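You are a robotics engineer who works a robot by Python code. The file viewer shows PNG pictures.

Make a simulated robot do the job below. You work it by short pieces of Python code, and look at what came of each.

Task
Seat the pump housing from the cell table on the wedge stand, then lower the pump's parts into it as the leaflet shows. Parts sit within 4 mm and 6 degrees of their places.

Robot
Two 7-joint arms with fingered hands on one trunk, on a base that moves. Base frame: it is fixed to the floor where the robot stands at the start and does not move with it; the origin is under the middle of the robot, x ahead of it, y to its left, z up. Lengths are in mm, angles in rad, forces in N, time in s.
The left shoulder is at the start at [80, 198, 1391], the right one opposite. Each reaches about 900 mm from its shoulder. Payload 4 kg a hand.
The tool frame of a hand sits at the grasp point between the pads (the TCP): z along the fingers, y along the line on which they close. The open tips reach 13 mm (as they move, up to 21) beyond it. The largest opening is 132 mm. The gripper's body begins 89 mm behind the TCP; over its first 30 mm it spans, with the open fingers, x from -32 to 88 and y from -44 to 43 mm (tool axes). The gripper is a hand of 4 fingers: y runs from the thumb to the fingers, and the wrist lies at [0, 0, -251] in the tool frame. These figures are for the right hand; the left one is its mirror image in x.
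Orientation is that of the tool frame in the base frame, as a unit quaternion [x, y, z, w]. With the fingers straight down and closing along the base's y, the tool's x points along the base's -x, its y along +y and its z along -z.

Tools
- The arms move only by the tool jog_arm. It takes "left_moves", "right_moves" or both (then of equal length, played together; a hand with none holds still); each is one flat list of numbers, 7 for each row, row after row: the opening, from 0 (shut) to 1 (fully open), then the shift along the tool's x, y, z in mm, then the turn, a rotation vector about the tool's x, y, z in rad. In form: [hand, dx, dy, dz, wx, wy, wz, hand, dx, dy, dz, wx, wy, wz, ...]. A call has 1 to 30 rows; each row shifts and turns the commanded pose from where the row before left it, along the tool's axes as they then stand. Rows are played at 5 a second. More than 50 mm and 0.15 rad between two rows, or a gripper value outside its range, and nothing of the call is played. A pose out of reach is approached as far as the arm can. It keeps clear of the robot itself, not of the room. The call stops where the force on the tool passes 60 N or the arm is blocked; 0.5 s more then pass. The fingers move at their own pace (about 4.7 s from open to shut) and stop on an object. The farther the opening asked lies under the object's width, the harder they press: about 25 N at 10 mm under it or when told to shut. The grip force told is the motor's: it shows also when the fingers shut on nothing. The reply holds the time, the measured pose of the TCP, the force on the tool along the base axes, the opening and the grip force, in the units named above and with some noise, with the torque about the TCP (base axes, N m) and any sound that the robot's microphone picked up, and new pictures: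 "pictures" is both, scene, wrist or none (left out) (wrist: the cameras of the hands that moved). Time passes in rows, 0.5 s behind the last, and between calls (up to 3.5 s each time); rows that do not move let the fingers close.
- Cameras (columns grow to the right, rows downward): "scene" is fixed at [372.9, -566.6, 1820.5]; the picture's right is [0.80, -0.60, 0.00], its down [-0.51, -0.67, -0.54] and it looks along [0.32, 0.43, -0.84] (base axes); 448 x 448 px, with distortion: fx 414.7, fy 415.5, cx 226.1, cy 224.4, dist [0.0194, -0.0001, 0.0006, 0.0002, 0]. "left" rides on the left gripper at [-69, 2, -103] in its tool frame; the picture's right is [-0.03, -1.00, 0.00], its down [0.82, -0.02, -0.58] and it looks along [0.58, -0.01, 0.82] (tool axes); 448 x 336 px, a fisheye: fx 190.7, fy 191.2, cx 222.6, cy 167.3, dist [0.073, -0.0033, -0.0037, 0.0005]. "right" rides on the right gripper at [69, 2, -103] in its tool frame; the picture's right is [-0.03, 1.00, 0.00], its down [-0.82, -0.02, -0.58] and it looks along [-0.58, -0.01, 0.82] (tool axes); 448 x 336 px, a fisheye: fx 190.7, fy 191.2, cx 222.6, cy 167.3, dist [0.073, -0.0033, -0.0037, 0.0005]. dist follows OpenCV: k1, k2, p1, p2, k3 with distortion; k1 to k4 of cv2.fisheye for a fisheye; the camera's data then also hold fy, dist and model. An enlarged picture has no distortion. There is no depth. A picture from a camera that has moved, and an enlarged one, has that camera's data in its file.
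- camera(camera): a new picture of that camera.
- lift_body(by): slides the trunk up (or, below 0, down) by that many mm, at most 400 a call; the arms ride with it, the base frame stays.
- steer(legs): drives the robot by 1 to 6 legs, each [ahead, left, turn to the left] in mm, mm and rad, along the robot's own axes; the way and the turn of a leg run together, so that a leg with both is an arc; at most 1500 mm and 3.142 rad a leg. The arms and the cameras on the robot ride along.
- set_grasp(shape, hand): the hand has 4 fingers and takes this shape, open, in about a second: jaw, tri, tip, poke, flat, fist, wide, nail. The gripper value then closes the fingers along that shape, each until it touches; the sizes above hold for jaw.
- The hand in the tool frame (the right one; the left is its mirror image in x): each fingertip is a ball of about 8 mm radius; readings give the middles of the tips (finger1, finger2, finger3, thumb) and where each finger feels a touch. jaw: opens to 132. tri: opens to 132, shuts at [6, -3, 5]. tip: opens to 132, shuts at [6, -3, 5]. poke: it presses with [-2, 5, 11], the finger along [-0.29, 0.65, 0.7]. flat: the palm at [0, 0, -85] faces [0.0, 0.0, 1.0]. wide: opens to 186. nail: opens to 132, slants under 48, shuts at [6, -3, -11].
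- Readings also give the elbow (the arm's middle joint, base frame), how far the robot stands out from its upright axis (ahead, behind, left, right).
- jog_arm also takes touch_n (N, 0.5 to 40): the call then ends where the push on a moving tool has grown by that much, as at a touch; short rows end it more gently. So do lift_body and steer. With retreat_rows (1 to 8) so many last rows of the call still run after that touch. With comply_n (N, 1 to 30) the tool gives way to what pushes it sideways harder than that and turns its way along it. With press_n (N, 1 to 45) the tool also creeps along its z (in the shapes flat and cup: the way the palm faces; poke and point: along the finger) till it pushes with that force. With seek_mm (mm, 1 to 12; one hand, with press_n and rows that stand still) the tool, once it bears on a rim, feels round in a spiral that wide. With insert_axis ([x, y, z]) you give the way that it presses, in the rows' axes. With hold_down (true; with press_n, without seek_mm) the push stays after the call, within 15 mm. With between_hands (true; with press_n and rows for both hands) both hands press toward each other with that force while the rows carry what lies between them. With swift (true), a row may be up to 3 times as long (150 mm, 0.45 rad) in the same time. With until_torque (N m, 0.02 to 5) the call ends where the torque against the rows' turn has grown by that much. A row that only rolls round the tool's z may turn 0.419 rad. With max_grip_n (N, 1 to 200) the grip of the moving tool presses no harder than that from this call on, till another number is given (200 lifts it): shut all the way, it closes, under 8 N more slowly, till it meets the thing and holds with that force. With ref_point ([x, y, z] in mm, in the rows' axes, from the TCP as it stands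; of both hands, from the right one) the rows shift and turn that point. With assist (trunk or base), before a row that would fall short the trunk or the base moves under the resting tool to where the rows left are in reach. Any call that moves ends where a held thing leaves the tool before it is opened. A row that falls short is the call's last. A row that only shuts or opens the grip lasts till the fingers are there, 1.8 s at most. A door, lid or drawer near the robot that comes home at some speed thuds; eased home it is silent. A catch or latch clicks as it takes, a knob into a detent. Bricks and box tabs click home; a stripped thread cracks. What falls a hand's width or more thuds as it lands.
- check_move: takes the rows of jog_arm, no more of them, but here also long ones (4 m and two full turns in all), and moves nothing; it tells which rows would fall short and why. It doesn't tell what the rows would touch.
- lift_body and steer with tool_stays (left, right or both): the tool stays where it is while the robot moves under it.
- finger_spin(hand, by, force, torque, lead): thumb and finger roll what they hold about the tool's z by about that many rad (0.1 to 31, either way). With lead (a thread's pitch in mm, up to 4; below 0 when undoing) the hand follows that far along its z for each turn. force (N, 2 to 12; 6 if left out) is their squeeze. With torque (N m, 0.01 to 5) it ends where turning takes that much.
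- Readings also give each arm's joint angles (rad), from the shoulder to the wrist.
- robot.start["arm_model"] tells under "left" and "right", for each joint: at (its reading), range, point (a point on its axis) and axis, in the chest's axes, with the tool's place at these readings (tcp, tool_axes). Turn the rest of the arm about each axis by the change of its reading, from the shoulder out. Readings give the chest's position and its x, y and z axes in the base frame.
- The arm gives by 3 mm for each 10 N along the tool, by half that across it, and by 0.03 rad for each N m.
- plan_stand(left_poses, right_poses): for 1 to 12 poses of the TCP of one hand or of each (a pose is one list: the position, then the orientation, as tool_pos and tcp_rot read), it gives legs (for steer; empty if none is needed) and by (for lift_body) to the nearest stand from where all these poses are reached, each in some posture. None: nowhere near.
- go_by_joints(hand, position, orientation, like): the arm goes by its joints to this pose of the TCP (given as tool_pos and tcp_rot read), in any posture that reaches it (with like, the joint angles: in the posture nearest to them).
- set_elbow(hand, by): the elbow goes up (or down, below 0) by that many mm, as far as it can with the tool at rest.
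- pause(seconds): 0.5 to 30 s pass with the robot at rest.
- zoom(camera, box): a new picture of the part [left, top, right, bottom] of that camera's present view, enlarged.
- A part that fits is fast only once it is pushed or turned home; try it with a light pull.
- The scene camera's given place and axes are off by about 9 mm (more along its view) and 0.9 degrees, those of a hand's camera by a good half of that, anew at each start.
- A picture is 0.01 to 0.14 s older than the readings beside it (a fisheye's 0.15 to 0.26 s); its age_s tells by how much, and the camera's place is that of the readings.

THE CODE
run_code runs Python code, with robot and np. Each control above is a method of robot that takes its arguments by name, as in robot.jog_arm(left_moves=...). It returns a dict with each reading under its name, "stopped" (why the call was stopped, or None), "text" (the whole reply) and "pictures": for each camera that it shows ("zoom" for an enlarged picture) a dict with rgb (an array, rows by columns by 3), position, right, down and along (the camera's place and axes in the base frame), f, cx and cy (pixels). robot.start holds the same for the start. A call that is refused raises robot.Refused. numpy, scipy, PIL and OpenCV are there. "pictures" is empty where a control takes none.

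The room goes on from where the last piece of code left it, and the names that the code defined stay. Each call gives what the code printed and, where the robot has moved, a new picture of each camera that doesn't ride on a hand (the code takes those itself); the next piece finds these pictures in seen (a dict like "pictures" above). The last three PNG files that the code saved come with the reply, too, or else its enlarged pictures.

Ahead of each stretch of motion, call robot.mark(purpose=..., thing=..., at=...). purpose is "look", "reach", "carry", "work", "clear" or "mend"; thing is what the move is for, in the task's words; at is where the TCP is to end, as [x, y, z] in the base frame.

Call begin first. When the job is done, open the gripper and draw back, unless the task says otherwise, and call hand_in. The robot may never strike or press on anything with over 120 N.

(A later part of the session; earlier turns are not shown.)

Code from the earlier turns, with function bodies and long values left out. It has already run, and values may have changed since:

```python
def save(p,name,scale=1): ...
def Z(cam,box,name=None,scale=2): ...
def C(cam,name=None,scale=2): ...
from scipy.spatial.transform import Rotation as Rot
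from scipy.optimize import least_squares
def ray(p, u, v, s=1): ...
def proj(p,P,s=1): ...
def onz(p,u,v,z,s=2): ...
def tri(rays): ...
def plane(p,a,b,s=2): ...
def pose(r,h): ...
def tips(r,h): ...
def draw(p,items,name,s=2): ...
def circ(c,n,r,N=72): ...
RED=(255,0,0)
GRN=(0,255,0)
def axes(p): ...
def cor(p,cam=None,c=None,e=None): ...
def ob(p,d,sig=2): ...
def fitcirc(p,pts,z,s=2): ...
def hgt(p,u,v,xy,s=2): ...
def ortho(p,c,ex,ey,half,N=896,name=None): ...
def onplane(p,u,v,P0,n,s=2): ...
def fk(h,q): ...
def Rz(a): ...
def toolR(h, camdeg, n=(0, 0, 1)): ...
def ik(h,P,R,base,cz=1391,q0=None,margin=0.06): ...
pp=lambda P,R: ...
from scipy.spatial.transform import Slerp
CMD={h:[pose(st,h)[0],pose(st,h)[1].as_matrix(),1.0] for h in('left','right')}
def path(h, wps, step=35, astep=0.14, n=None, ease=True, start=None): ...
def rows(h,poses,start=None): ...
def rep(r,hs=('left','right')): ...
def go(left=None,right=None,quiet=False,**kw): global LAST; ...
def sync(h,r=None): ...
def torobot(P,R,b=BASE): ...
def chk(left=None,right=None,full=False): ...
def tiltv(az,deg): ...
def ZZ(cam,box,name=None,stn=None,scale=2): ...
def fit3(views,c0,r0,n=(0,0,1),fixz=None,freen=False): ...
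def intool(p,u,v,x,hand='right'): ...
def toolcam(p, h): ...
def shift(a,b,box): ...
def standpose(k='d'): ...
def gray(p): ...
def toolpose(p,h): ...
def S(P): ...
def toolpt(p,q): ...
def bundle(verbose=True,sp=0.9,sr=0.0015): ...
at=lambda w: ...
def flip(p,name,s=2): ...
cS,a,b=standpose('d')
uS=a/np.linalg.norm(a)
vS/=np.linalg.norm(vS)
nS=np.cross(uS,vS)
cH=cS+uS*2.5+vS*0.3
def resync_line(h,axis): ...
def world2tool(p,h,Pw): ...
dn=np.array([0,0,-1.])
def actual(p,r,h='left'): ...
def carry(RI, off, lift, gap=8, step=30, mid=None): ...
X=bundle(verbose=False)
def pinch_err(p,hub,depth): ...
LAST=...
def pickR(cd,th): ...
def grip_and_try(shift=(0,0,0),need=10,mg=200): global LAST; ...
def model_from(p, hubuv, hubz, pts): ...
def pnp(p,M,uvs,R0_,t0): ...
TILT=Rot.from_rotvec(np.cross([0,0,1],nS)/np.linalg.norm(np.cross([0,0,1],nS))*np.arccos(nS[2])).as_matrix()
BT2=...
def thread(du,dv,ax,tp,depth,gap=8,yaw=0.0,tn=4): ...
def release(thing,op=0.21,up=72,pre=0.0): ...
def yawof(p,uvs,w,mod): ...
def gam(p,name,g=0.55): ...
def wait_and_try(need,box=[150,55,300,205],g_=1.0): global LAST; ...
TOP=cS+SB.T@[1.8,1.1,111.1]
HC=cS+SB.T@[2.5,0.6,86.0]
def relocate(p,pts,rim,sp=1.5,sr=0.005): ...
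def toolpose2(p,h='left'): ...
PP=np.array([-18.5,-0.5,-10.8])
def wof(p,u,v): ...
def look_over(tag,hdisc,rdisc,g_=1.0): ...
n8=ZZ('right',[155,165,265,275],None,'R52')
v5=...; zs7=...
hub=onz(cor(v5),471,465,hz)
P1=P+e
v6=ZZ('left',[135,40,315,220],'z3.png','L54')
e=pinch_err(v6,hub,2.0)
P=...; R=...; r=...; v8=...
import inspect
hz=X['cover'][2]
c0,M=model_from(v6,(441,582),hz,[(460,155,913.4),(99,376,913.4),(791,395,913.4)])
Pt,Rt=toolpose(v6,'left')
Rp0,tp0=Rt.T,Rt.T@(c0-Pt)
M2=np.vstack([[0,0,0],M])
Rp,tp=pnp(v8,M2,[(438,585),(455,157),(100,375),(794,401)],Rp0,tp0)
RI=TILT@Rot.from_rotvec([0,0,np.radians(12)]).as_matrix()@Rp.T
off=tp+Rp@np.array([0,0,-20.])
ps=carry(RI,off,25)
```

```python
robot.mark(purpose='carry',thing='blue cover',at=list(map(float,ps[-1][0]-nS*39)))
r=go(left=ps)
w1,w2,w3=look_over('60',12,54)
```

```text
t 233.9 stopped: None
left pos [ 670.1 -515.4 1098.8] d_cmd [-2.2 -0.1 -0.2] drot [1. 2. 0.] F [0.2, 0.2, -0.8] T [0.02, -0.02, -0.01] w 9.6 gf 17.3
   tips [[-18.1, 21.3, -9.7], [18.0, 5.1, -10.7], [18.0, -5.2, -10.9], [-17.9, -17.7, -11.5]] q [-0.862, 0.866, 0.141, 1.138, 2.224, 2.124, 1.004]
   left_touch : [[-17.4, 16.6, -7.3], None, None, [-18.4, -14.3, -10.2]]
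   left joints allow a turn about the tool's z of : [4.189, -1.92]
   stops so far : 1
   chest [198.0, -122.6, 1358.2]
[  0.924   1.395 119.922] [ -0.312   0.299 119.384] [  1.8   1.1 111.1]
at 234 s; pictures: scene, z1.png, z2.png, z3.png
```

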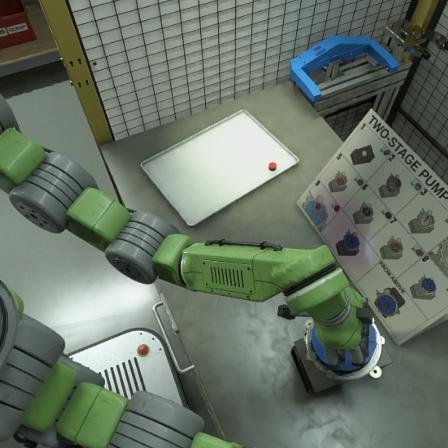

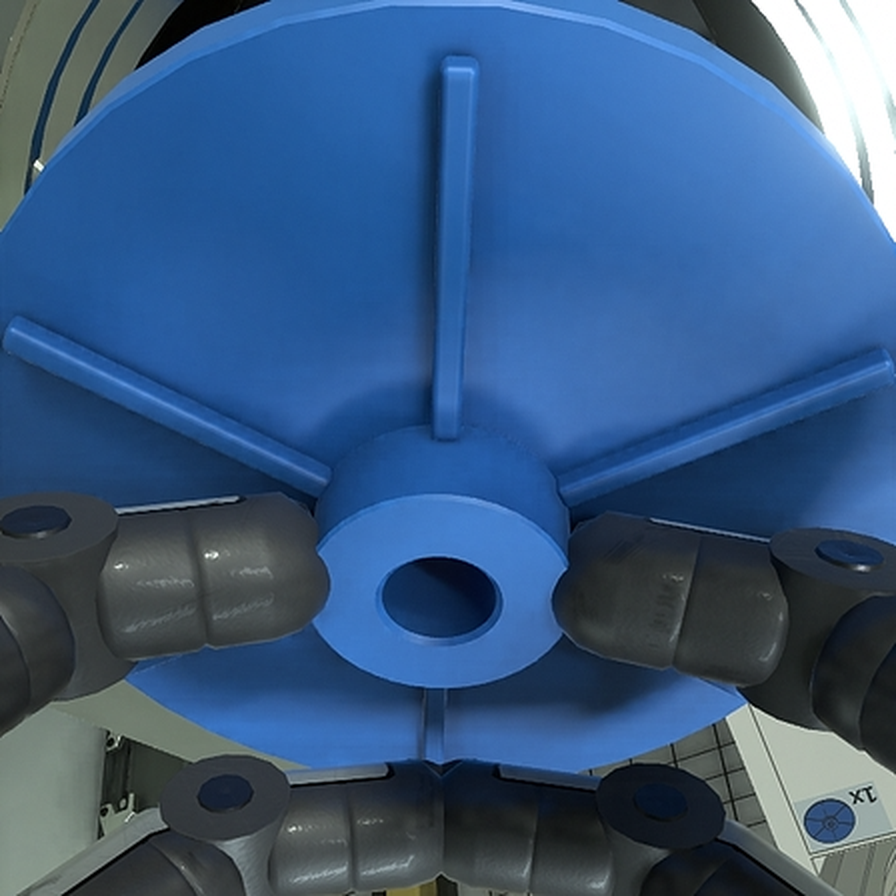

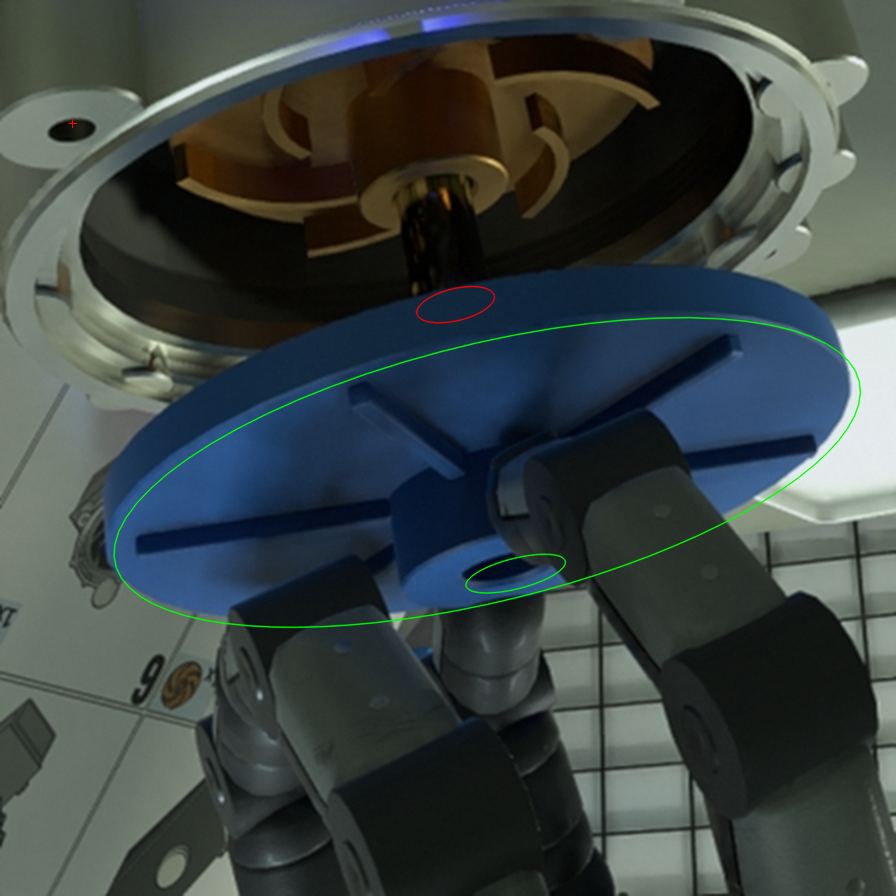

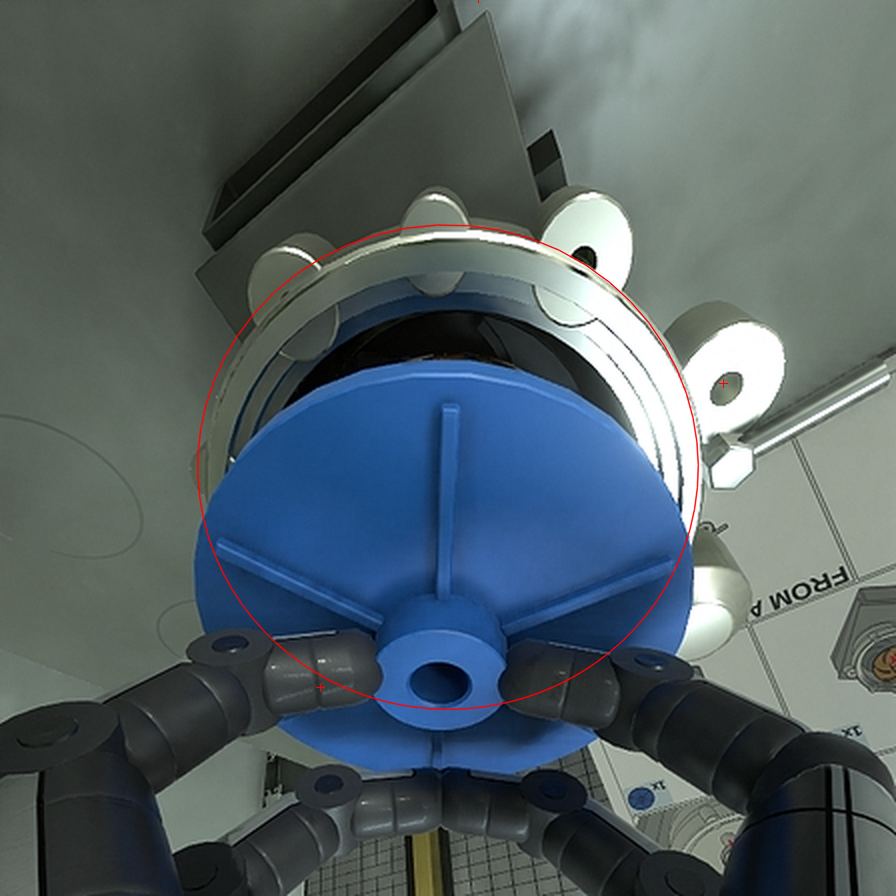

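```python
kt=toolcam(w1,'left')
print(proj(kt,(Rp@M2.T).T+tp,2).round(0))
relocate(w3,dict(lug0s=(726,389)),[(208,480),(450,233),(703,450),(245,330),(350,252),(560,253),(660,335)])
Pt,Rt=toolpose(w3,'left'); print(S(Pt+Rt@off))
Pt,Rt=toolpose2(w3,'left'); print(S(Pt+Rt@off), S(Pt+Rt@tp), S(TOP)); ax=Rt@Rp[:,2]; print(np.degrees([ax@uS,ax@vS]))
draw(cor(w3),[('pt',X['lug0s'],RED),('pt',X['lug1s'],RED),('pt',X['d0'],RED),('line',circ(HC,nS,65.4),RED),('line',circ(Pt+Rt@tp-ax*12,ax,54),GRN)],'z3.png')
print(S(HC))
```

```text
[[437. 601.]
 [458.  58.]
 [  8. 335.]
 [888. 368.]]
 reloc [-1.4 -0.1  0.2] [-2.5  3.1  1.5] res [ 0.8 -0.8 -1.6 -0.5  1.   2.   0.2  0.2  0.4]
[  0.924   1.395 119.922]
[ -0.42    0.774 120.431] [ -0.334   0.794 140.431] [  1.8   1.1 111.1]
[0.247 0.057]
[ 2.5  0.6 86. ]
at 234 s; pictures: z3.png
```

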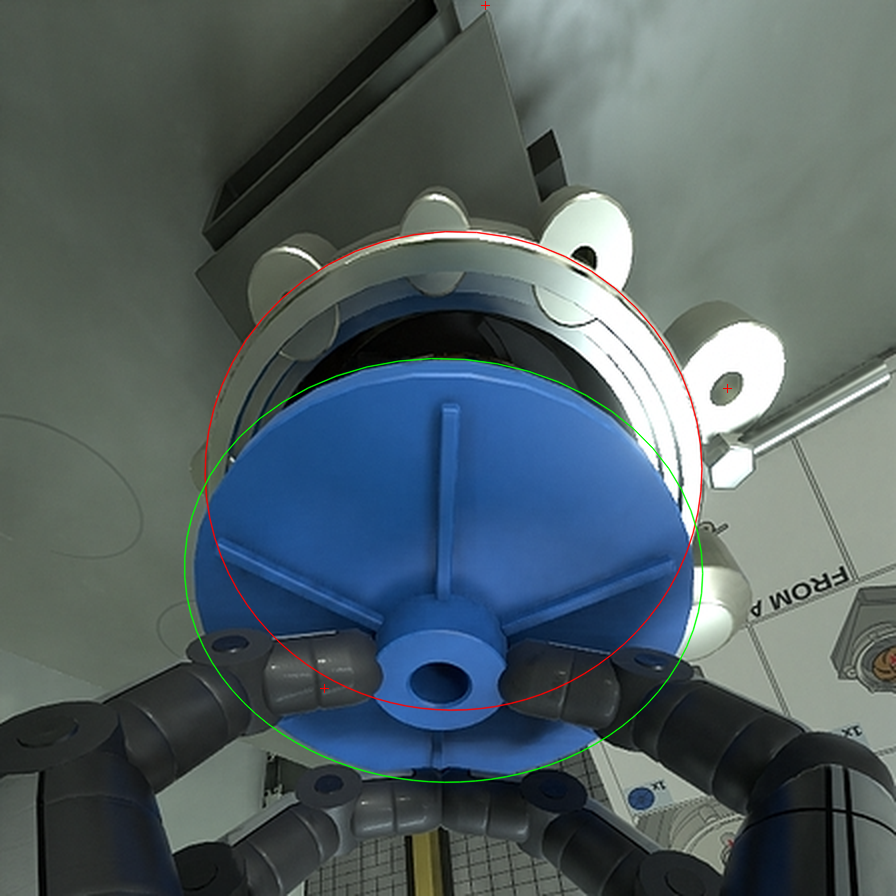

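```python
r=thread(1.0,0.1,ax,tp,42,gap=8,tn=4)
print(S(pose(LAST,'left')[0]+Rt@off))
a=ZZ('left',[110,0,340,200],'z1.png','L61'); n=ZZ('right',BT2,'z2.png','R61')
```

```text
t 237.0 stopped: stopped in row 12 (left hand): the force on the tool changed by as much as was asked; the commanded pose now lies on the row's line, as far along as the tool got
left pos [ 679.3 -517.8 1061.5] d_cmd [-2.9  0.6  3.1] drot [ 3.  4. -1.] F [-0.5, 3.3, 1.5] T [0.08, 0.01, -0.03] w 9.5 gf 18.2
   tips [[-18.1, 21.3, -9.7], [18.0, 5.1, -10.7], [18.0, -5.2, -10.9], [-19.4, -18.9, -9.9]] q [-0.85, 0.864, 0.082, 1.101, 2.311, 1.977, 1.091]
   left_touch : [[-17.1, 15.6, -7.0], None, None, [-20.4, -13.9, -8.8]]
   left joints allow a turn about the tool's z of : [4.189, -1.92]
   stops so far : 1
   stopped in row 12 (left hand) : the force on the tool changed by as much as was asked; the commanded pose now lies on the row's line, as far along as the tool got
   chest [196.2, -120.7, 1357.3]
[ 0.562  0.779 80.919]
at 237 s; pictures: scene, z1.png, z2.png
```

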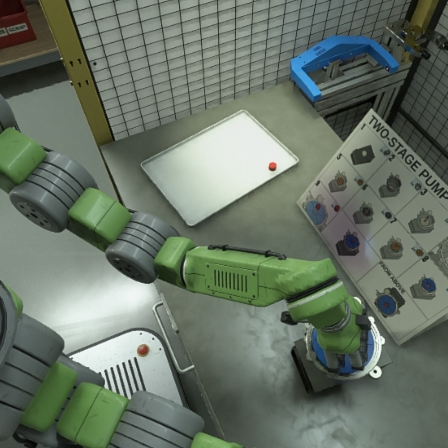

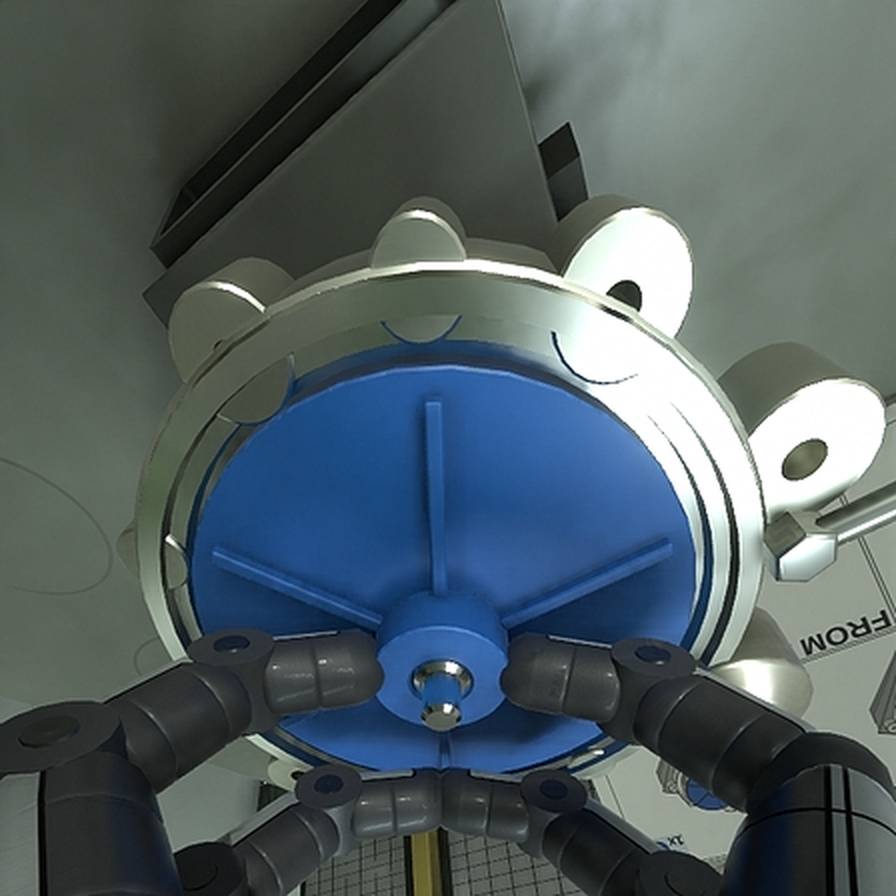

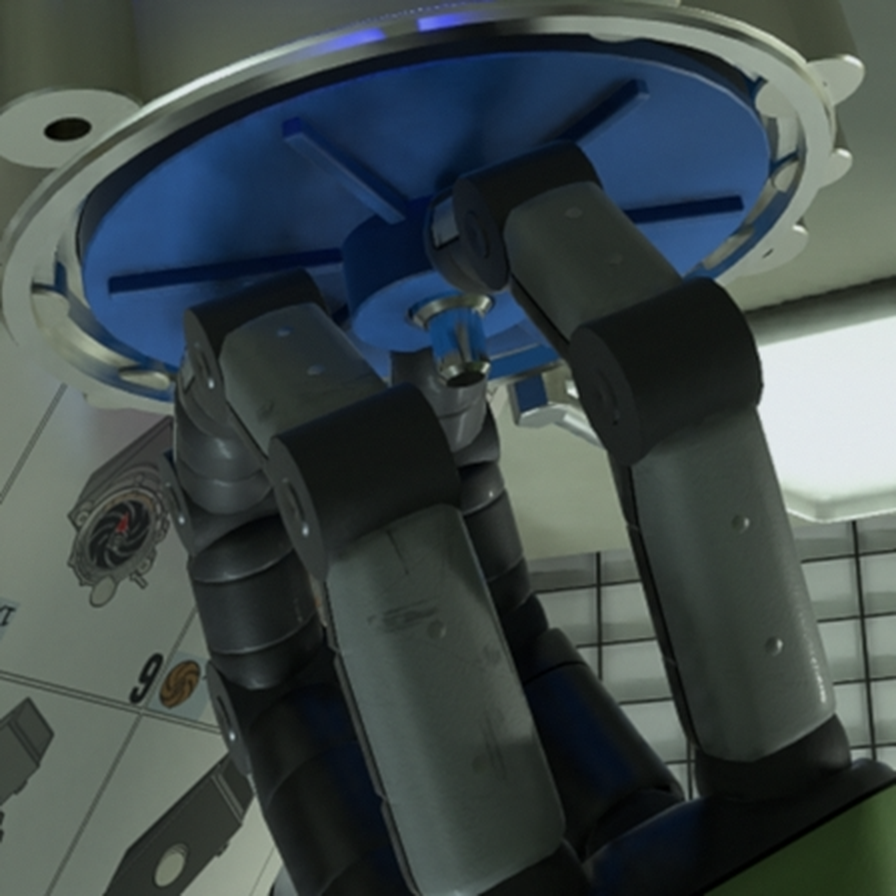

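```python
print(wof(n,452,311), wof(n,465,378))
def ang(pic,uv1,uv2,w):
    o,d=ray(cor(pic),*uv1,2); A=o+d*((cS+nS*w-o)@nS)/(d@nS)
    o,d=ray(cor(pic),*uv2,2); B=o+d*((cS+nS*w-o)@nS)/(d@nS)
    e=S(A)-S(B); return np.degrees(np.arctan2(e[1],e[0])).round(1), np.linalg.norm(e).round(1), S(A).round(1), S(B).round(1)
print(ang(n,(110,288),(742,207),90))
print(ang(a,(433,400),(441,593),90), ang(a,(214,553),(672,543),90))
print(ang(w3,(451,407),(444,596),130), ang(w3,(218,542),(672,560),130), ang(w2,(137,547),(816,447),130))
```

```text
100.4 111.1
(np.float64(-28.6), np.float64(100.0), array([ 45.7, -23.8,  90. ]), array([-42.1,  24.1,  90. ]))
(np.float64(153.9), np.float64(33.5), array([-43.4,  23.4,  90. ]), array([-13.3,   8.7,  90. ])) (np.float64(-116.1), np.float64(83.5), array([-40.5, -24.8,  90. ]), array([-3.8, 50.2, 90. ]))
(np.float64(150.6), np.float64(33.6), array([-42.2,  24.9, 130. ]), array([-12.9,   8.4, 130. ])) (np.float64(-119.6), np.float64(84.0), array([-42.4, -23.4, 130. ]), array([ -0.9,  49.6, 130. ])) (np.float64(-31.7), np.float64(99.7), array([ 42.7, -29.1, 130. ]), array([-42.2,  23.3, 130. ]))
at 237 s; pictures: none, as the robot has not moved
```

```python
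resync_line('left',nS)
P,R,g=CMD['left']; piv=P+R@tp; dR=Rot.from_rotvec(nS*np.radians(-2.6)).as_matrix()
P1=piv+dR@(P-piv)+np.array([0,0.4,0]); R1=dR@R
r=go(left=[(P1,R1,g)])
robot.mark(purpose='clear',thing='blue cover',at=list(map(float,P1+nS*50)))
r=go(left=[(P1,R1,0.29)]*2)
a=ZZ('left',[110,0,340,200],'z1.png','L62'); n=ZZ('right',BT2,'z2.png','R62')
```

```text
t 237.7 stopped: None
left pos [ 678.8 -518.3 1061.6] d_cmd [-2.   0.  -0.3] drot [2. 3. 2.] F [-0.3, 1.3, 0.0] T [0.03, -0.03, 0.01] w 9.6 gf 18.2
   tips [[-18.1, 21.3, -9.7], [18.0, 5.1, -10.7], [18.0, -5.2, -10.9], [-18.4, -19.4, -11.2]] q [-0.846, 0.857, 0.087, 1.107, 2.32, 1.979, 1.047]
   left_touch : [[-16.9, 15.4, -8.2], None, None, [-20.1, -13.9, -10.0]]
   left joints allow a turn about the tool's z of : [4.189, -1.92]
   stops so far : 1
   chest [197.9, -123.3, 1357.2]
t 240.0 stopped: None
left pos [ 680.1 -517.  1061.9] d_cmd [-0.7  1.3  0. ] drot [2. 1. 7.] F [-0.6, 0.0, 0.1] T [0.02, -0.01, -0.01] w 38.7 gf 0.0
   tips [[-17.7, 28.1, -11.2], [17.5, 27.6, -10.9], [18.5, -26.6, -10.9], [-17.9, -27.1, -10.7]] q [-0.845, 0.853, 0.091, 1.11, 2.32, 1.984, 1.042]
   left_mean force : [0.08, 0.24, 0.13]
   right_mean force : [0.1, 0.02, -0.01]
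   left joints allow a turn about the tool's z of : [4.189, -1.92]
   stops so far : 1
   chest [197.9, -123.6, 1357.2]
at 240 s; pictures: scene, z1.png, z2.png
```

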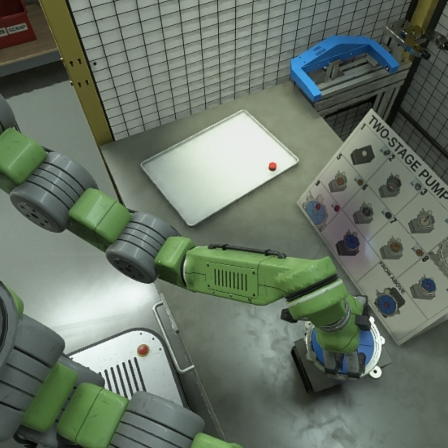

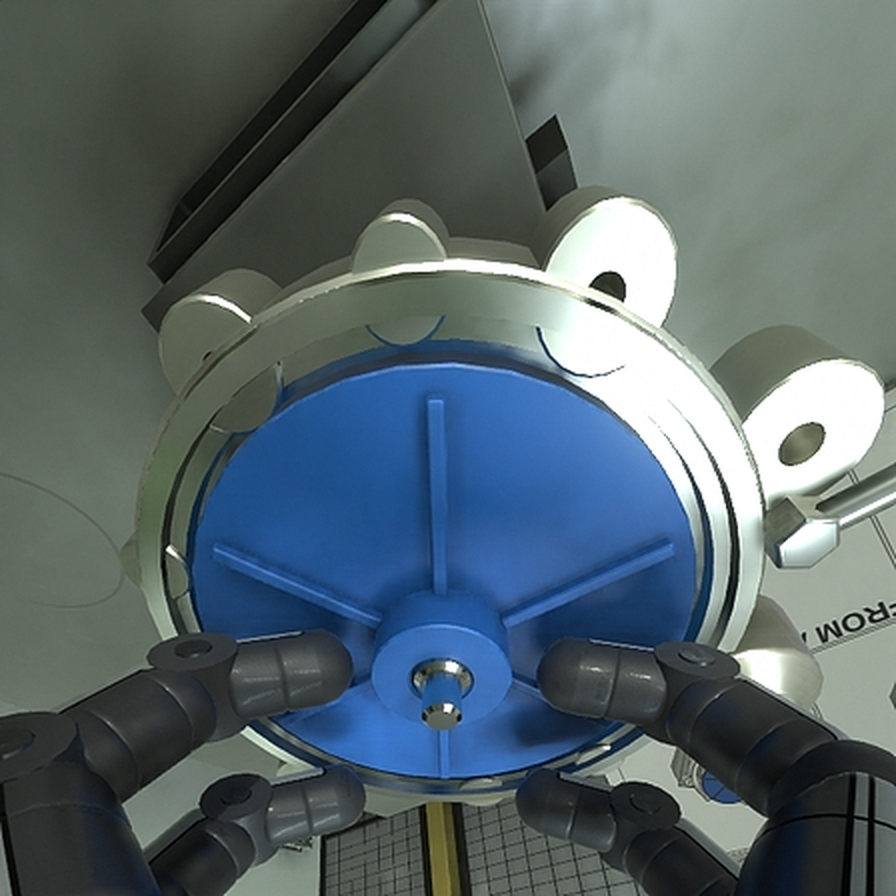

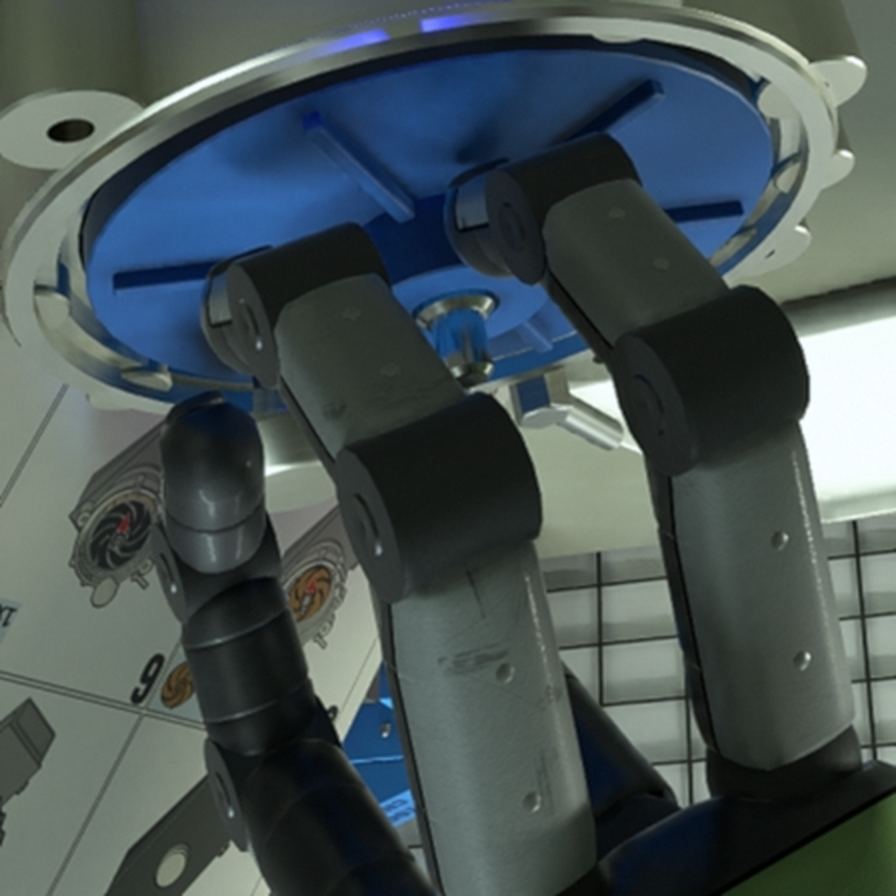

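```python
print(ang(n,(114,283),(742,211),90), ang(a,(436,398),(445,777),90), ang(a,(215,549),(674,545),90))
s1=ZZ('scene',[245,140,305,200],'z1.png','scene')
print(X['cap'])
draw(cor(s1),[('line',circ(X['cap'],np.array([0,0,1.]),11),GRN),('line',circ(X['cap']-[0,0,14.7],np.array([0,0,1.]),11),GRN),('line',np.array([[850,-56,915.8],[985,-56,915.8],[985,30,915.8]]),RED)],'z1.png')
s2=ZZ('scene',[298,188,348,238],None,'scene'); gam(s2,'z2.png',0.8)
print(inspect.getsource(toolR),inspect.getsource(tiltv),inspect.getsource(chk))
```

```text
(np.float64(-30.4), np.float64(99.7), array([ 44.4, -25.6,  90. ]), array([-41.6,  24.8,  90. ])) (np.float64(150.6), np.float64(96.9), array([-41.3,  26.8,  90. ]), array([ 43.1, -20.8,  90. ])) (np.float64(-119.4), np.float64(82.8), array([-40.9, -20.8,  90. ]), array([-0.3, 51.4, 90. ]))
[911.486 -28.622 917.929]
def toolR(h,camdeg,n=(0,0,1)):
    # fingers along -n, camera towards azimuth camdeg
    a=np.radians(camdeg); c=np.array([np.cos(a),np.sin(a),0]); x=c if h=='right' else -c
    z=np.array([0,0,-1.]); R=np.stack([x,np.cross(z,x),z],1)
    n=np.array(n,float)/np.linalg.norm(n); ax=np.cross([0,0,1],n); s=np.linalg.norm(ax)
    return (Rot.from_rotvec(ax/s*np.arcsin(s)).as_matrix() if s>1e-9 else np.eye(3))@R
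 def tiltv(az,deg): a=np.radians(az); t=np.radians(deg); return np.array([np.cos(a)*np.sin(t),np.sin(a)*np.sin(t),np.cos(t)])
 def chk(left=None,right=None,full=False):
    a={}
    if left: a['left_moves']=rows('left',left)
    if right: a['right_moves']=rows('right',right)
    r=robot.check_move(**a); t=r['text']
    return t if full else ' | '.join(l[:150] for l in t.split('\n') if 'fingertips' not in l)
at 240 s; pictures: z1.png, z2.png
```

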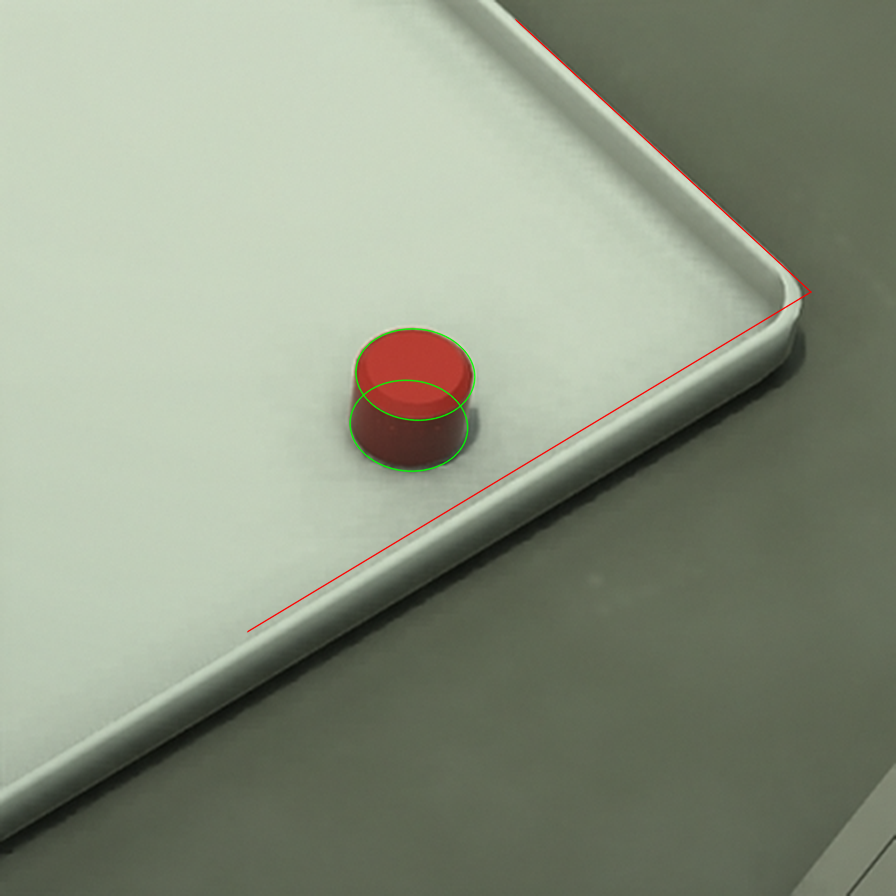

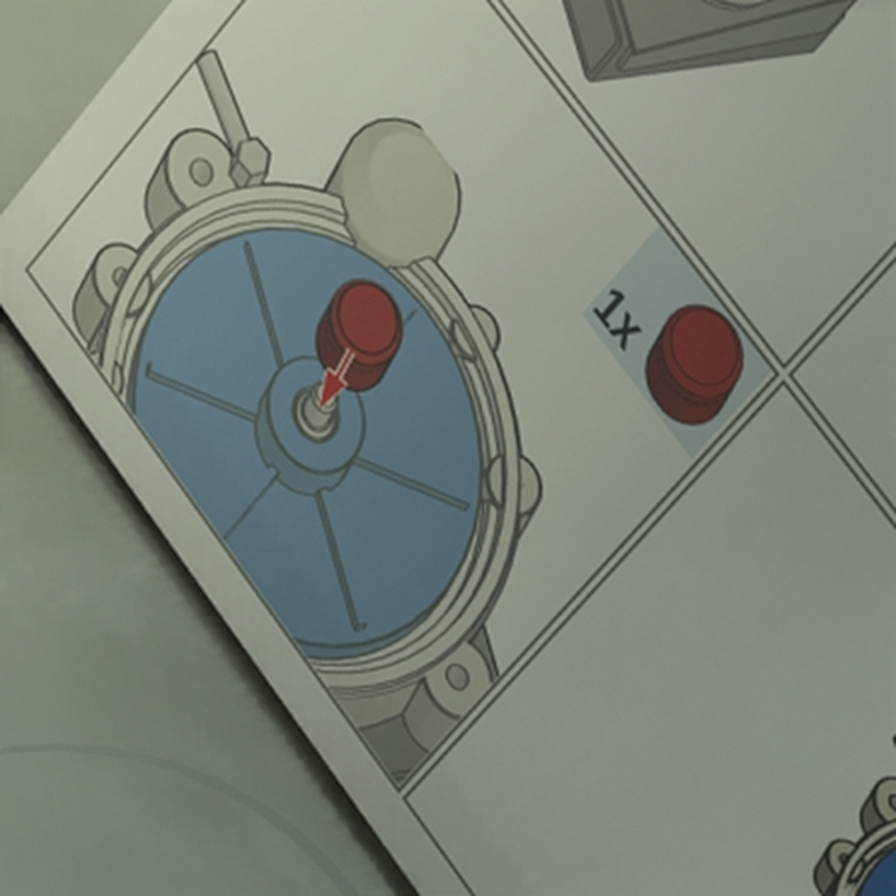

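```python
s0=ZZ('scene',[0,0,448,448],None,'scene')
print(onz(cor(s0),2*298,2*205,900), onz(cor(s0),2*397,2*345,900))
cap=X['cap'].copy()
P,R,g=CMD['left']
for cd in (95,105,115):
    Rk=pickR(cd,25); Pk=cap-[0,0,4.3]-Rk@PP
    ps=path('left',[(P+nS*14,R,g),(P+nS*42+[4,14,0],R,g),(np.array([770,-290,1085.]),Slerp([0,1],Rot.from_matrix([R,Rk]))(0.55).as_matrix(),0.26),(Pk+[-12,-22,58],Rk,0.23),(Pk+[0,0,27],Rk,0.23)],step=34)
    RI=TILT@Rk; Pi=TOP-RI@PP
    print(cd,len(ps),chk(left=ps+[(Pk,Rk,0.23),(Pk+[0,0,50],Rk,0.23),(Pi+nS*40,RI,0.2),(Pi,RI,0.2)]))
    print([ (Pk+Rk@np.array(t)).round(1) for t in ([-18,23,-11],[-18,-23,-11],[18,23,-11],[18,-23,-11],[18,0,-11])])
```

```text
[ 888.093 -162.075  900.   ] [ 816.234 -566.995  900.   ]
95 19 left hand would fall short: row 19, 20 (row 19: joint 5 at its end (1 is at the shoulder); short by 13.0 mm and 0.0 rad; another posture of the arm re
[array([888.1, -31. , 914. ]), array([933.9, -27. , 914. ]), array([891. , -63.5, 929.2]), array([936.8, -59.5, 929.2]), array([913.9, -61.5, 929.2])]
105 19 left hand would fall short: row 19, 20 (row 19: joint 5 at its end (1 is at the shoulder); short by 15.0 mm and 0.0 rad; another posture of the arm re
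[array([888.9, -35.1, 914. ]), array([933.3, -23.2, 914. ]), array([897.3, -66.6, 929.2]), array([941.8, -54.7, 929.2]), array([919.5, -60.6, 929.2])]
115 19 left hand would fall short: row 19, 20 (row 19: joint 5 at its end (1 is at the shoulder); short by 12.0 mm and 0.0 rad; another posture of the arm re
[array([890.3, -38.9, 914. ]), array([932. , -19.4, 914. ]), array([904.1, -68.5, 929.2]), array([945.8, -49. , 929.2]), array([925. , -58.7, 929.2])]
at 240 s; pictures: scene, 413_zoom.png
```

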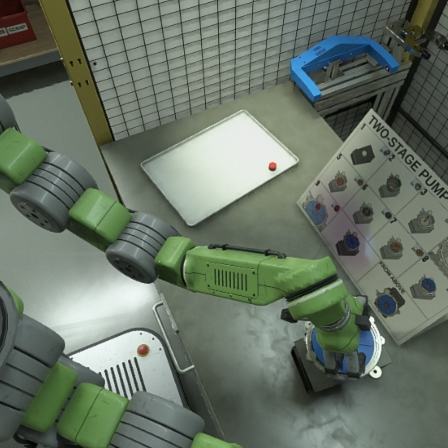

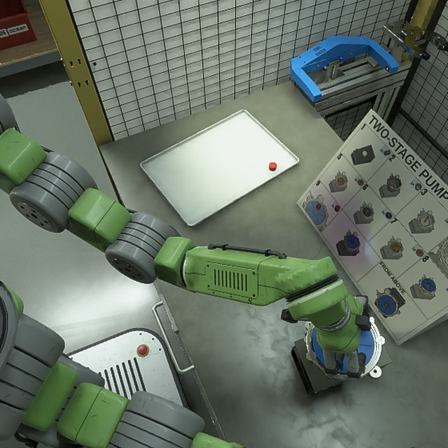

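```python
print([j['range'] for j in robot.start['arm_model']['left']['joints']] if 'joints' in robot.start['arm_model']['left'] else robot.start['arm_model']['left'])
def capplan(cd,th):
    Rk=pickR(cd,th); Pk=cap-[0,0,4.3]-Rk@PP
    ps=path('left',[(P+nS*14,R,g),(P+nS*42+[4,14,0],R,g),(np.array([770,-290,1085.]),Slerp([0,1],Rot.from_matrix([R,Rk]))(0.55).as_matrix(),0.26),(Pk+[-12,-22,58],Rk,0.23),(Pk+[0,0,27],Rk,0.23)],step=34)
    return Rk,Pk,ps
for cd,th in ((105,25),(125,25),(135,25),(145,25),(120,20),(105,20),(75,25),(60,25)):
    Rk,Pk,ps=capplan(cd,th); RI=TILT@Rk; Pi=TOP-RI@PP
    t=chk(left=ps+[(Pk,Rk,0.23),(Pk+[0,0,50],Rk,0.23),(Pi+nS*40,RI,0.2),(Pi,RI,0.2)],full=True)
    print(cd,th,len(ps),t[:500])
```

```text
{'at': [-0.34959, -0.65537, 1.27671, 1.38666, 2.00538, 2.68571, -2.35742], 'range': [[-1.8675, 1.8675], [-1.15192, 2.16421], [-0.45379, 1.65806], [0.03491, 2.56563], [-2.86234, 2.86234], [-2.86234, 2.86234], [-3.00197, 3.00197]], 'point': [[78.4, 198.0, 100.2], [78.5, 198.0, 0.2], [-17.5, 233.0, -133.1], [102.0, 189.4, -248.5], [199.4, 153.9, -239.7], [375.9, 89.5, -151.7], [376.0, 89.5, -221.7]], 'axis': [[-0.0011, 0.0003, 1.0], [-0.3426, -0.9395, -0.0001], [-0.3426, -0.9395, -0.0001], [-0.3426, -0.9395, -0.0001], [-0.8507, 0.3102, -0.4245], [-0.6138, 0.6119, 0.4989], [-0.0014, 0.0007, 1.0]], 'slides': [False, False, False, False, False, False, False], 'tcp': [376.3, 89.4, -403.0], 'tool_axes': [[-1.0, -0.0001, -0.0013], [-0.0001, 1.0, -0.0007], [0.0014, -0.0007, -1.0]]}
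105 25 19 left hand would fall short: row 19, 20 (row 19: joint 5 at its end (1 is at the shoulder); short by 15.0 mm and 0.0 rad; another posture of the arm reaches the last pose; with assist the robot looks for a place from which the rows are in reach)
left fingertips at the last pose, as now bent (base frame): [[635.0, -511.0, 1071.0], [641.0, -541.0, 1090.0], [692.0, -527.0, 1100.0], [687.0, -496.0, 1081.0]]
125 25 19 left hand would fall short: row 20 (row 20: joint 5 at its end (1 is at the shoulder); short by 29.0 mm and 0.0 rad; another posture of the arm reaches the last pose; with assist the robot looks for a place from which the rows are in reach)
left fingertips at the last pose, as now bent (base frame): [[639.0, -520.0, 1072.0], [655.0, -545.0, 1093.0], [698.0, -513.0, 1100.0], [684.0, -488.0, 1079.0]]
135 25 19 left hand would fall short: row 20 (row 20: joint 5 at its end (1 is at the shoulder); short by 10.0 mm and 0.0 rad; another posture of the arm reaches the last pose; with assist the robot looks for a place from which the rows are in reach)
left fingertips at the last pose, as now bent (base frame): [[643.0, -524.0, 1073.0], [663.0, -545.0, 1094.0], [700.0, -506.0, 1100.0], [681.0, -485.0, 1078.0]]
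145 25 19 every row is in reach
left fingertips at the last pose, as now bent (base frame): [[646.0, -526.0, 1074.0], [670.0, -543.0, 1096.0], [700.0, -499.0, 1099.0], [677.0, -481.0, 1078.0]]
120 20 19 every row is in reach
left fingertips at the last pose, as now bent (base frame): [[638.0, -518.0, 1071.0], [653.0, -545.0, 1089.0], [698.0, -518.0, 1097.0], [685.0, -490.0, 1079.0]]
105 20 19 every row is in reach
left fingertips at the last pose, as now bent (base frame): [[636.0, -511.0, 1071.0], [642.0, -542.0, 1087.0], [694.0, -528.0, 1097.0], [688.0, -496.0, 1081.0]]
75 25 19 left hand would fall short: row 19, 20 (row 19: joint 5 at its end (1 is at the shoulder); short by 10.0 mm and 0.0 rad; another posture of the arm reaches the last pose; with assist the robot looks for a place from which the rows are in reach)
left fingertips at the last pose, as now bent (base frame): [[635.0, -496.0, 1069.0], [625.0, -527.0, 1085.0], [675.0, -540.0, 1097.0], [687.0, -510.0, 1082.0]]
60 25 19 left hand would fall short: row 18, 19, 20, 21 (row 18: joint 5 at its end (1 is at the shoulder); short by 10.0 mm and 0.0 rad; another posture of the arm reaches the last pose; with assist the robot looks for a place from which the rows are in reach)
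left fingertips at the last pose, as now bent (base frame): [[638.0, -489.0, 1069.0], [619.0, -517.0, 1083.0], [665.0, -544.0, 1095.0], [684.0, -516.0, 1081.0]]
at 240 s; pictures: scene
```

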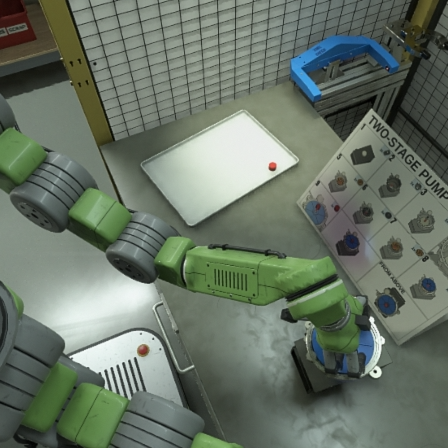

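```python
for cd,th in ((105,22),(105,23),(105,24),(110,23),(110,24),(100,23)):
    Rk,Pk,ps=capplan(cd,th); RI=TILT@Rk; Pi=TOP-RI@PP
    t=chk(left=ps+[(Pk-[0,0,3],Rk,0.23),(Pk+[0,0,50],Rk,0.23),(Pi+nS*40,RI,0.2),(Pi,RI,0.2)])
    print(cd,th,len(ps),t[:200])
```

```text
105 22 19 left hand would fall short: row 20 (row 20: joint 5 at its end (1 is at the shoulder); short by 18.0 mm and 0.0 rad; another posture of the arm reache
105 23 19 left hand would fall short: row 20 (row 20: joint 5 at its end (1 is at the shoulder); short by 28.0 mm and 0.0 rad; another posture of the arm reache
105 24 19 left hand would fall short: row 19, 20, 21 (row 19: joint 5 at its end (1 is at the shoulder); short by 6.0 mm and 0.0 rad; another posture of the arm
110 23 19 left hand would fall short: row 20 (row 20: joint 5 at its end (1 is at the shoulder); short by 27.0 mm and 0.0 rad; another posture of the arm reache
110 24 19 left hand would fall short: row 20, 21 (row 20: joint 5 at its end (1 is at the shoulder); short by 31.0 mm and 0.0 rad; another posture of the arm re
100 23 19 left hand would fall short: row 20 (row 20: joint 5 at its end (1 is at the shoulder); short by 28.0 mm and 0.0 rad; another posture of the arm reache
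at 240 s; pictures: scene
```

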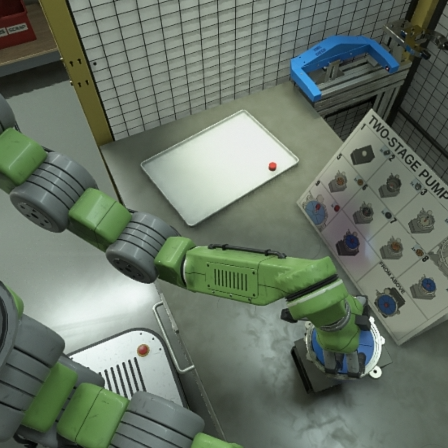

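```python
AM=robot.start['arm_model']['left']
print([k for k in LAST.keys()])
def fk(q):
    T=np.eye(4)
    for qi,q0,p,a_ in zip(q,AM['at'],AM['point'],AM['axis']):
        a_=np.array(a_)/np.linalg.norm(a_); Rj=Rot.from_rotvec(a_*(qi-q0)).as_matrix(); Tj=np.eye(4); Tj[:3,:3]=Rj; Tj[:3,3]=np.array(p)-Rj@np.array(p); T=T@Tj
    return T[:3,:3]@np.array(AM['tcp'])+T[:3,3], T[:3,:3]@np.array(AM['tool_axes']).T
print({k:LAST[k] for k in LAST if 'chest' in k or 'joint' in k})
```

```text
['stopped', 'text', 't', 'left_tool_pos', 'left_tcp_rot', 'left_contact_force', 'left_mean force', 'left_wrist_torque', 'left_gripper_width', 'left_grip_force', 'left_shape', 'left_fingertips', 'left_joint angles', 'left_elbow', 'right_tool_pos', 'right_tcp_rot', 'right_contact_force', 'right_mean force', 'right_wrist_torque', 'right_gripper_width', 'right_grip_force', 'right_shape', 'right_fingertips', 'right_joint angles', 'right_elbow', "left joints allow a turn about the tool's z of", 'trunk travel left (down, up)', 'robot x, y, heading', 'stands out', 'chest position', 'chest axes', 'stops so far', 'pictures']
{'left_joint angles': [-0.845, 0.853, 0.091, 1.11, 2.32, 1.984, 1.042], 'right_joint angles': [0.771, 0.07, 1.644, 0.227, 2.231, 2.838, -1.531], "left joints allow a turn about the tool's z of": [4.189, -1.92], 'chest position': [197.9, -123.6, 1357.2], 'chest axes': [[0.9751, -0.2216, -0.0024], [0.2216, 0.9751, 0.0023], [0.0018, -0.0028, 1.0]]}
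at 240 s; pictures: none, as the robot has not moved
```

```python
Cp=np.array(LAST['chest position']); CA=np.array(LAST['chest axes']).T; qn=np.array(LAST['left_joint angles'])
p_,R_=fk(qn); print(Cp+CA@p_, Rot.from_matrix((CA@R_).T@R).magnitude(), LAST['trunk travel left (down, up)'])
lo,hi=np.array(AM['range']).T
def ik(Pw,Rw,q3,dz=0,q0=None):
    def f(x):
        q=np.r_[x[:2],q3,x[2:]]; p_,R_=fk(q); return np.r_[(Cp+[0,0,dz]+CA@p_-Pw)/100,Rot.from_matrix((CA@R_).T@Rw).as_rotvec()]
    s=least_squares(f,q0 if q0 is not None else [0.1,0.7,1.2,2.6,2.0,2.0]); return np.r_[s.x[:2],q3,s.x[2:]],s.cost
for cd,th in ((105,20),(105,25),(145,25)):
    Rk,Pk,ps=capplan(cd,th)
    for dz in (-80,-40,0,40):
        for q3 in (-0.2,0.1,0.4,0.8):
            q,c=ik(Pk,Rk,q3,dz)
            if c<1e-6: print(cd,th,dz,q.round(2))
```

```text
[ 679.446 -517.996 1061.105] 0.0030755236549081656 [-767.0, 73.0]
105 20 -80 [ 0.19  0.94 -0.2   1.16  2.68  2.24 -0.41]
105 20 -80 [ 0.19  0.8   0.1   0.98  2.7   2.21 -0.4 ]
105 20 -80 [ 0.19  0.69  0.4   0.74  2.75  2.13 -0.37]
105 20 -80 [ 0.19  0.62  0.8   0.25  2.86  1.9  -0.3 ]
105 20 -40 [ 0.19  0.92 -0.2   1.08  2.77  2.08 -0.35]
105 20 -40 [ 0.19  0.78  0.1   0.9   2.79  2.05 -0.34]
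105 20 -40 [ 0.19  0.67  0.4   0.65  2.83  1.97 -0.32]
105 20 -40 [ 0.19  0.67  0.8   0.03  2.97  1.68 -0.26]
105 20 0 [ 0.19  0.91 -0.2   0.97  2.86  1.91 -0.3 ]
105 20 0 [ 0.19  0.77  0.1   0.78  2.88  1.88 -0.3 ]
105 20 0 [ 0.19  0.68  0.4   0.5   2.92  1.78 -0.27]
105 20 40 [ 0.19  0.93 -0.2   0.8   2.96  1.72 -0.26]
105 20 40 [ 0.19  0.8   0.1   0.59  2.97  1.68 -0.26]
105 20 40 [ 0.19  0.77  0.4   0.2   3.05  1.52 -0.24]
105 25 -80 [ 0.23  0.92 -0.2   1.19  2.79  2.21 -0.41]
105 25 -80 [ 0.23  0.78  0.1   1.01  2.81  2.18 -0.4 ]
105 25 -80 [ 0.23  0.66  0.4   0.78  2.85  2.11 -0.37]
105 25 -80 [ 0.23  0.58  0.8   0.31  2.95  1.9  -0.33]
105 25 -40 [ 0.22  0.89 -0.2   1.11  2.88  2.05 -0.36]
105 25 -40 [ 0.22  0.75  0.1   0.93  2.89  2.03 -0.35]
105 25 -40 [ 0.22  0.64  0.4   0.68  2.93  1.95 -0.34]
105 25 -40 [ 0.22  0.61  0.8   0.12  3.05  1.71 -0.3 ]
105 25 0 [ 0.22  0.88 -0.2   0.99  2.96  1.89 -0.33]
105 25 0 [ 0.22  0.75  0.1   0.81  2.97  1.86 -0.32]
105 25 0 [ 0.22  0.65  0.4   0.53  3.02  1.78 -0.31]
105 25 40 [ 0.22  0.9  -0.2   0.83  3.05  1.71 -0.3 ]
105 25 40 [ 0.22  0.77  0.1   0.63  3.06  1.67 -0.3 ]
105 25 40 [ 0.22  0.72  0.4   0.27  3.13  1.54 -0.29]
145 25 -80 [ 0.16  0.76 -0.2   1.48  2.68  2.04  0.4 ]
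145 25 -80 [0.16 0.62 0.1  1.31 2.69 2.02 0.41]
145 25 -80 [0.16 0.48 0.4  1.1  2.73 1.96 0.43]
145 25 -80 [0.16 0.34 0.8  0.74 2.8  1.82 0.48]
145 25 -40 [ 0.16  0.72 -0.2   1.41  2.76  1.89  0.46]
145 25 -40 [0.16 0.58 0.1  1.24 2.77 1.87 0.46]
145 25 -40 [0.16 0.45 0.4  1.03 2.8  1.81 0.48]
145 25 -40 [0.16 0.31 0.8  0.65 2.87 1.67 0.52]
145 25 0 [ 0.16  0.7  -0.2   1.32  2.83  1.74  0.5 ]
145 25 0 [0.16 0.56 0.1  1.15 2.84 1.72 0.51]
145 25 0 [0.16 0.43 0.4  0.93 2.87 1.66 0.52]
145 25 0 [0.16 0.31 0.8  0.53 2.94 1.5  0.56]
145 25 40 [ 0.16  0.69 -0.2   1.21  2.9   1.58  0.54]
145 25 40 [0.16 0.55 0.1  1.03 2.91 1.56 0.55]
145 25 40 [0.16 0.43 0.4  0.8  2.94 1.49 0.56]
145 25 40 [0.16 0.34 0.8  0.34 3.02 1.32 0.59]
at 240 s; pictures: none, as the robot has not moved
```

```python
Pr,Rr=pose(LAST,'right'); print(Pr,Rr.round(2),LAST['right_elbow'],LAST['left_elbow'])
pts=[[x,y,z] for x in(-35,35) for y in(-110,110) for z in (-138,-5)]+[[90,0,-103],[0,0,-251],[88,44,-89],[88,-44,-89]]
print((Pr+np.array(pts)@Rr.T).round(0))
Rk,Pk,ps=capplan(105,25); RI=TILT@Rk; Pi=TOP-RI@PP
for dz in (-85,0):
  for q3 in (-0.2,0.1,0.4):
    print(dz,ik(Pi,RI,q3,dz,[-0.85,0.85,1.1,2.3,2.0,0.6])[0].round(2), ik(Pi+nS*45,RI,q3,dz,[-0.85,0.85,1.1,2.3,2.0,0.6])[0].round(2))
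print(n['position'])
```

```text
Traceback (most recent call last):
  File "code101", line 2, in <module>
    Pr,Rr=pose(LAST,'right'); print(Pr,Rr.round(2),LAST['right_elbow'],LAST['left_elbow'])
                                       ^^^^^^^^
AttributeError: 'scipy.spatial.transform._rotation.Rotation' object has no attribute 'round'
at 240 s; pictures: none, as the robot has not moved
```

```python
Pr,Rr=pose(LAST,'right'); Rr=Rr.as_matrix(); print(Pr,Rr.round(2),LAST['right_elbow'],LAST['left_elbow'])
pts=[[x,y,z] for x in(-35,35) for y in(-110,110) for z in (-138,-5)]+[[90,0,-103],[0,0,-251],[88,44,-89],[88,-44,-89]]
print((Pr+np.array(pts)@Rr.T).round(0))
Rk,Pk,ps=capplan(105,25); RI=TILT@Rk; Pi=TOP-RI@PP
for dz in (-85,0):
  for q3 in (-0.2,0.1,0.4):
    print(dz,ik(Pi,RI,q3,dz,[-0.85,0.85,1.1,2.3,2.0,0.6])[0].round(2), ik(Pi+nS*45,RI,q3,dz,[-0.85,0.85,1.1,2.3,2.0,0.6])[0].round(2))
print(n['position'], S(np.array(n['position'])), S(np.array(n['position'])-[0,0,85]), LAST['stands out'])
```

```text
[ 535.2 -655.9 1088. ] [[-0.52 -0.83  0.19]
 [-0.78  0.55  0.29]
 [-0.34  0.   -0.94]] [323.5, -475.9, 1247.1] [456.1, -192.1, 1175.9]
[[ 619. -729. 1229.]
 [ 644. -691. 1104.]
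 [ 436. -607. 1230.]
 [ 461. -569. 1105.]
 [ 583. -784. 1205.]
 [ 608. -746. 1081.]
 [ 399. -662. 1206.]
 [ 424. -624. 1081.]
 [ 469. -756. 1154.]
 [ 488. -728. 1324.]
 [ 436. -726. 1142.]
 [ 509. -775. 1141.]]
-85 [-0.81  1.03 -0.2   1.52  2.36  2.19  0.47] [-0.82  1.1  -0.2   1.54  2.24  2.35  0.37]
-85 [-0.81  0.88  0.1   1.35  2.37  2.17  0.49] [-0.82  0.95  0.1   1.38  2.26  2.33  0.39]
-85 [-0.81  0.75  0.4   1.14  2.41  2.1   0.53] [-0.82  0.82  0.4   1.17  2.31  2.26  0.44]
0 [-0.81  0.88 -0.2   1.49  2.5   1.93  0.62] [-0.82  0.93 -0.2   1.56  2.4   2.1   0.54]
0 [-0.81  0.74  0.1   1.32  2.51  1.91  0.63] [-0.82  0.79  0.1   1.39  2.42  2.08  0.55]
0 [-0.81  0.6   0.4   1.12  2.54  1.85  0.66] [-0.82  0.65  0.4   1.19  2.45  2.02  0.58]
[ 477.8 -738.3 1162.3] [ -80.487 -279.362  218.254] [ -99.481 -279.362  135.403] [609.0, 275.0, 290.0, 585.0]
at 240 s; pictures: none, as the robot has not moved
```

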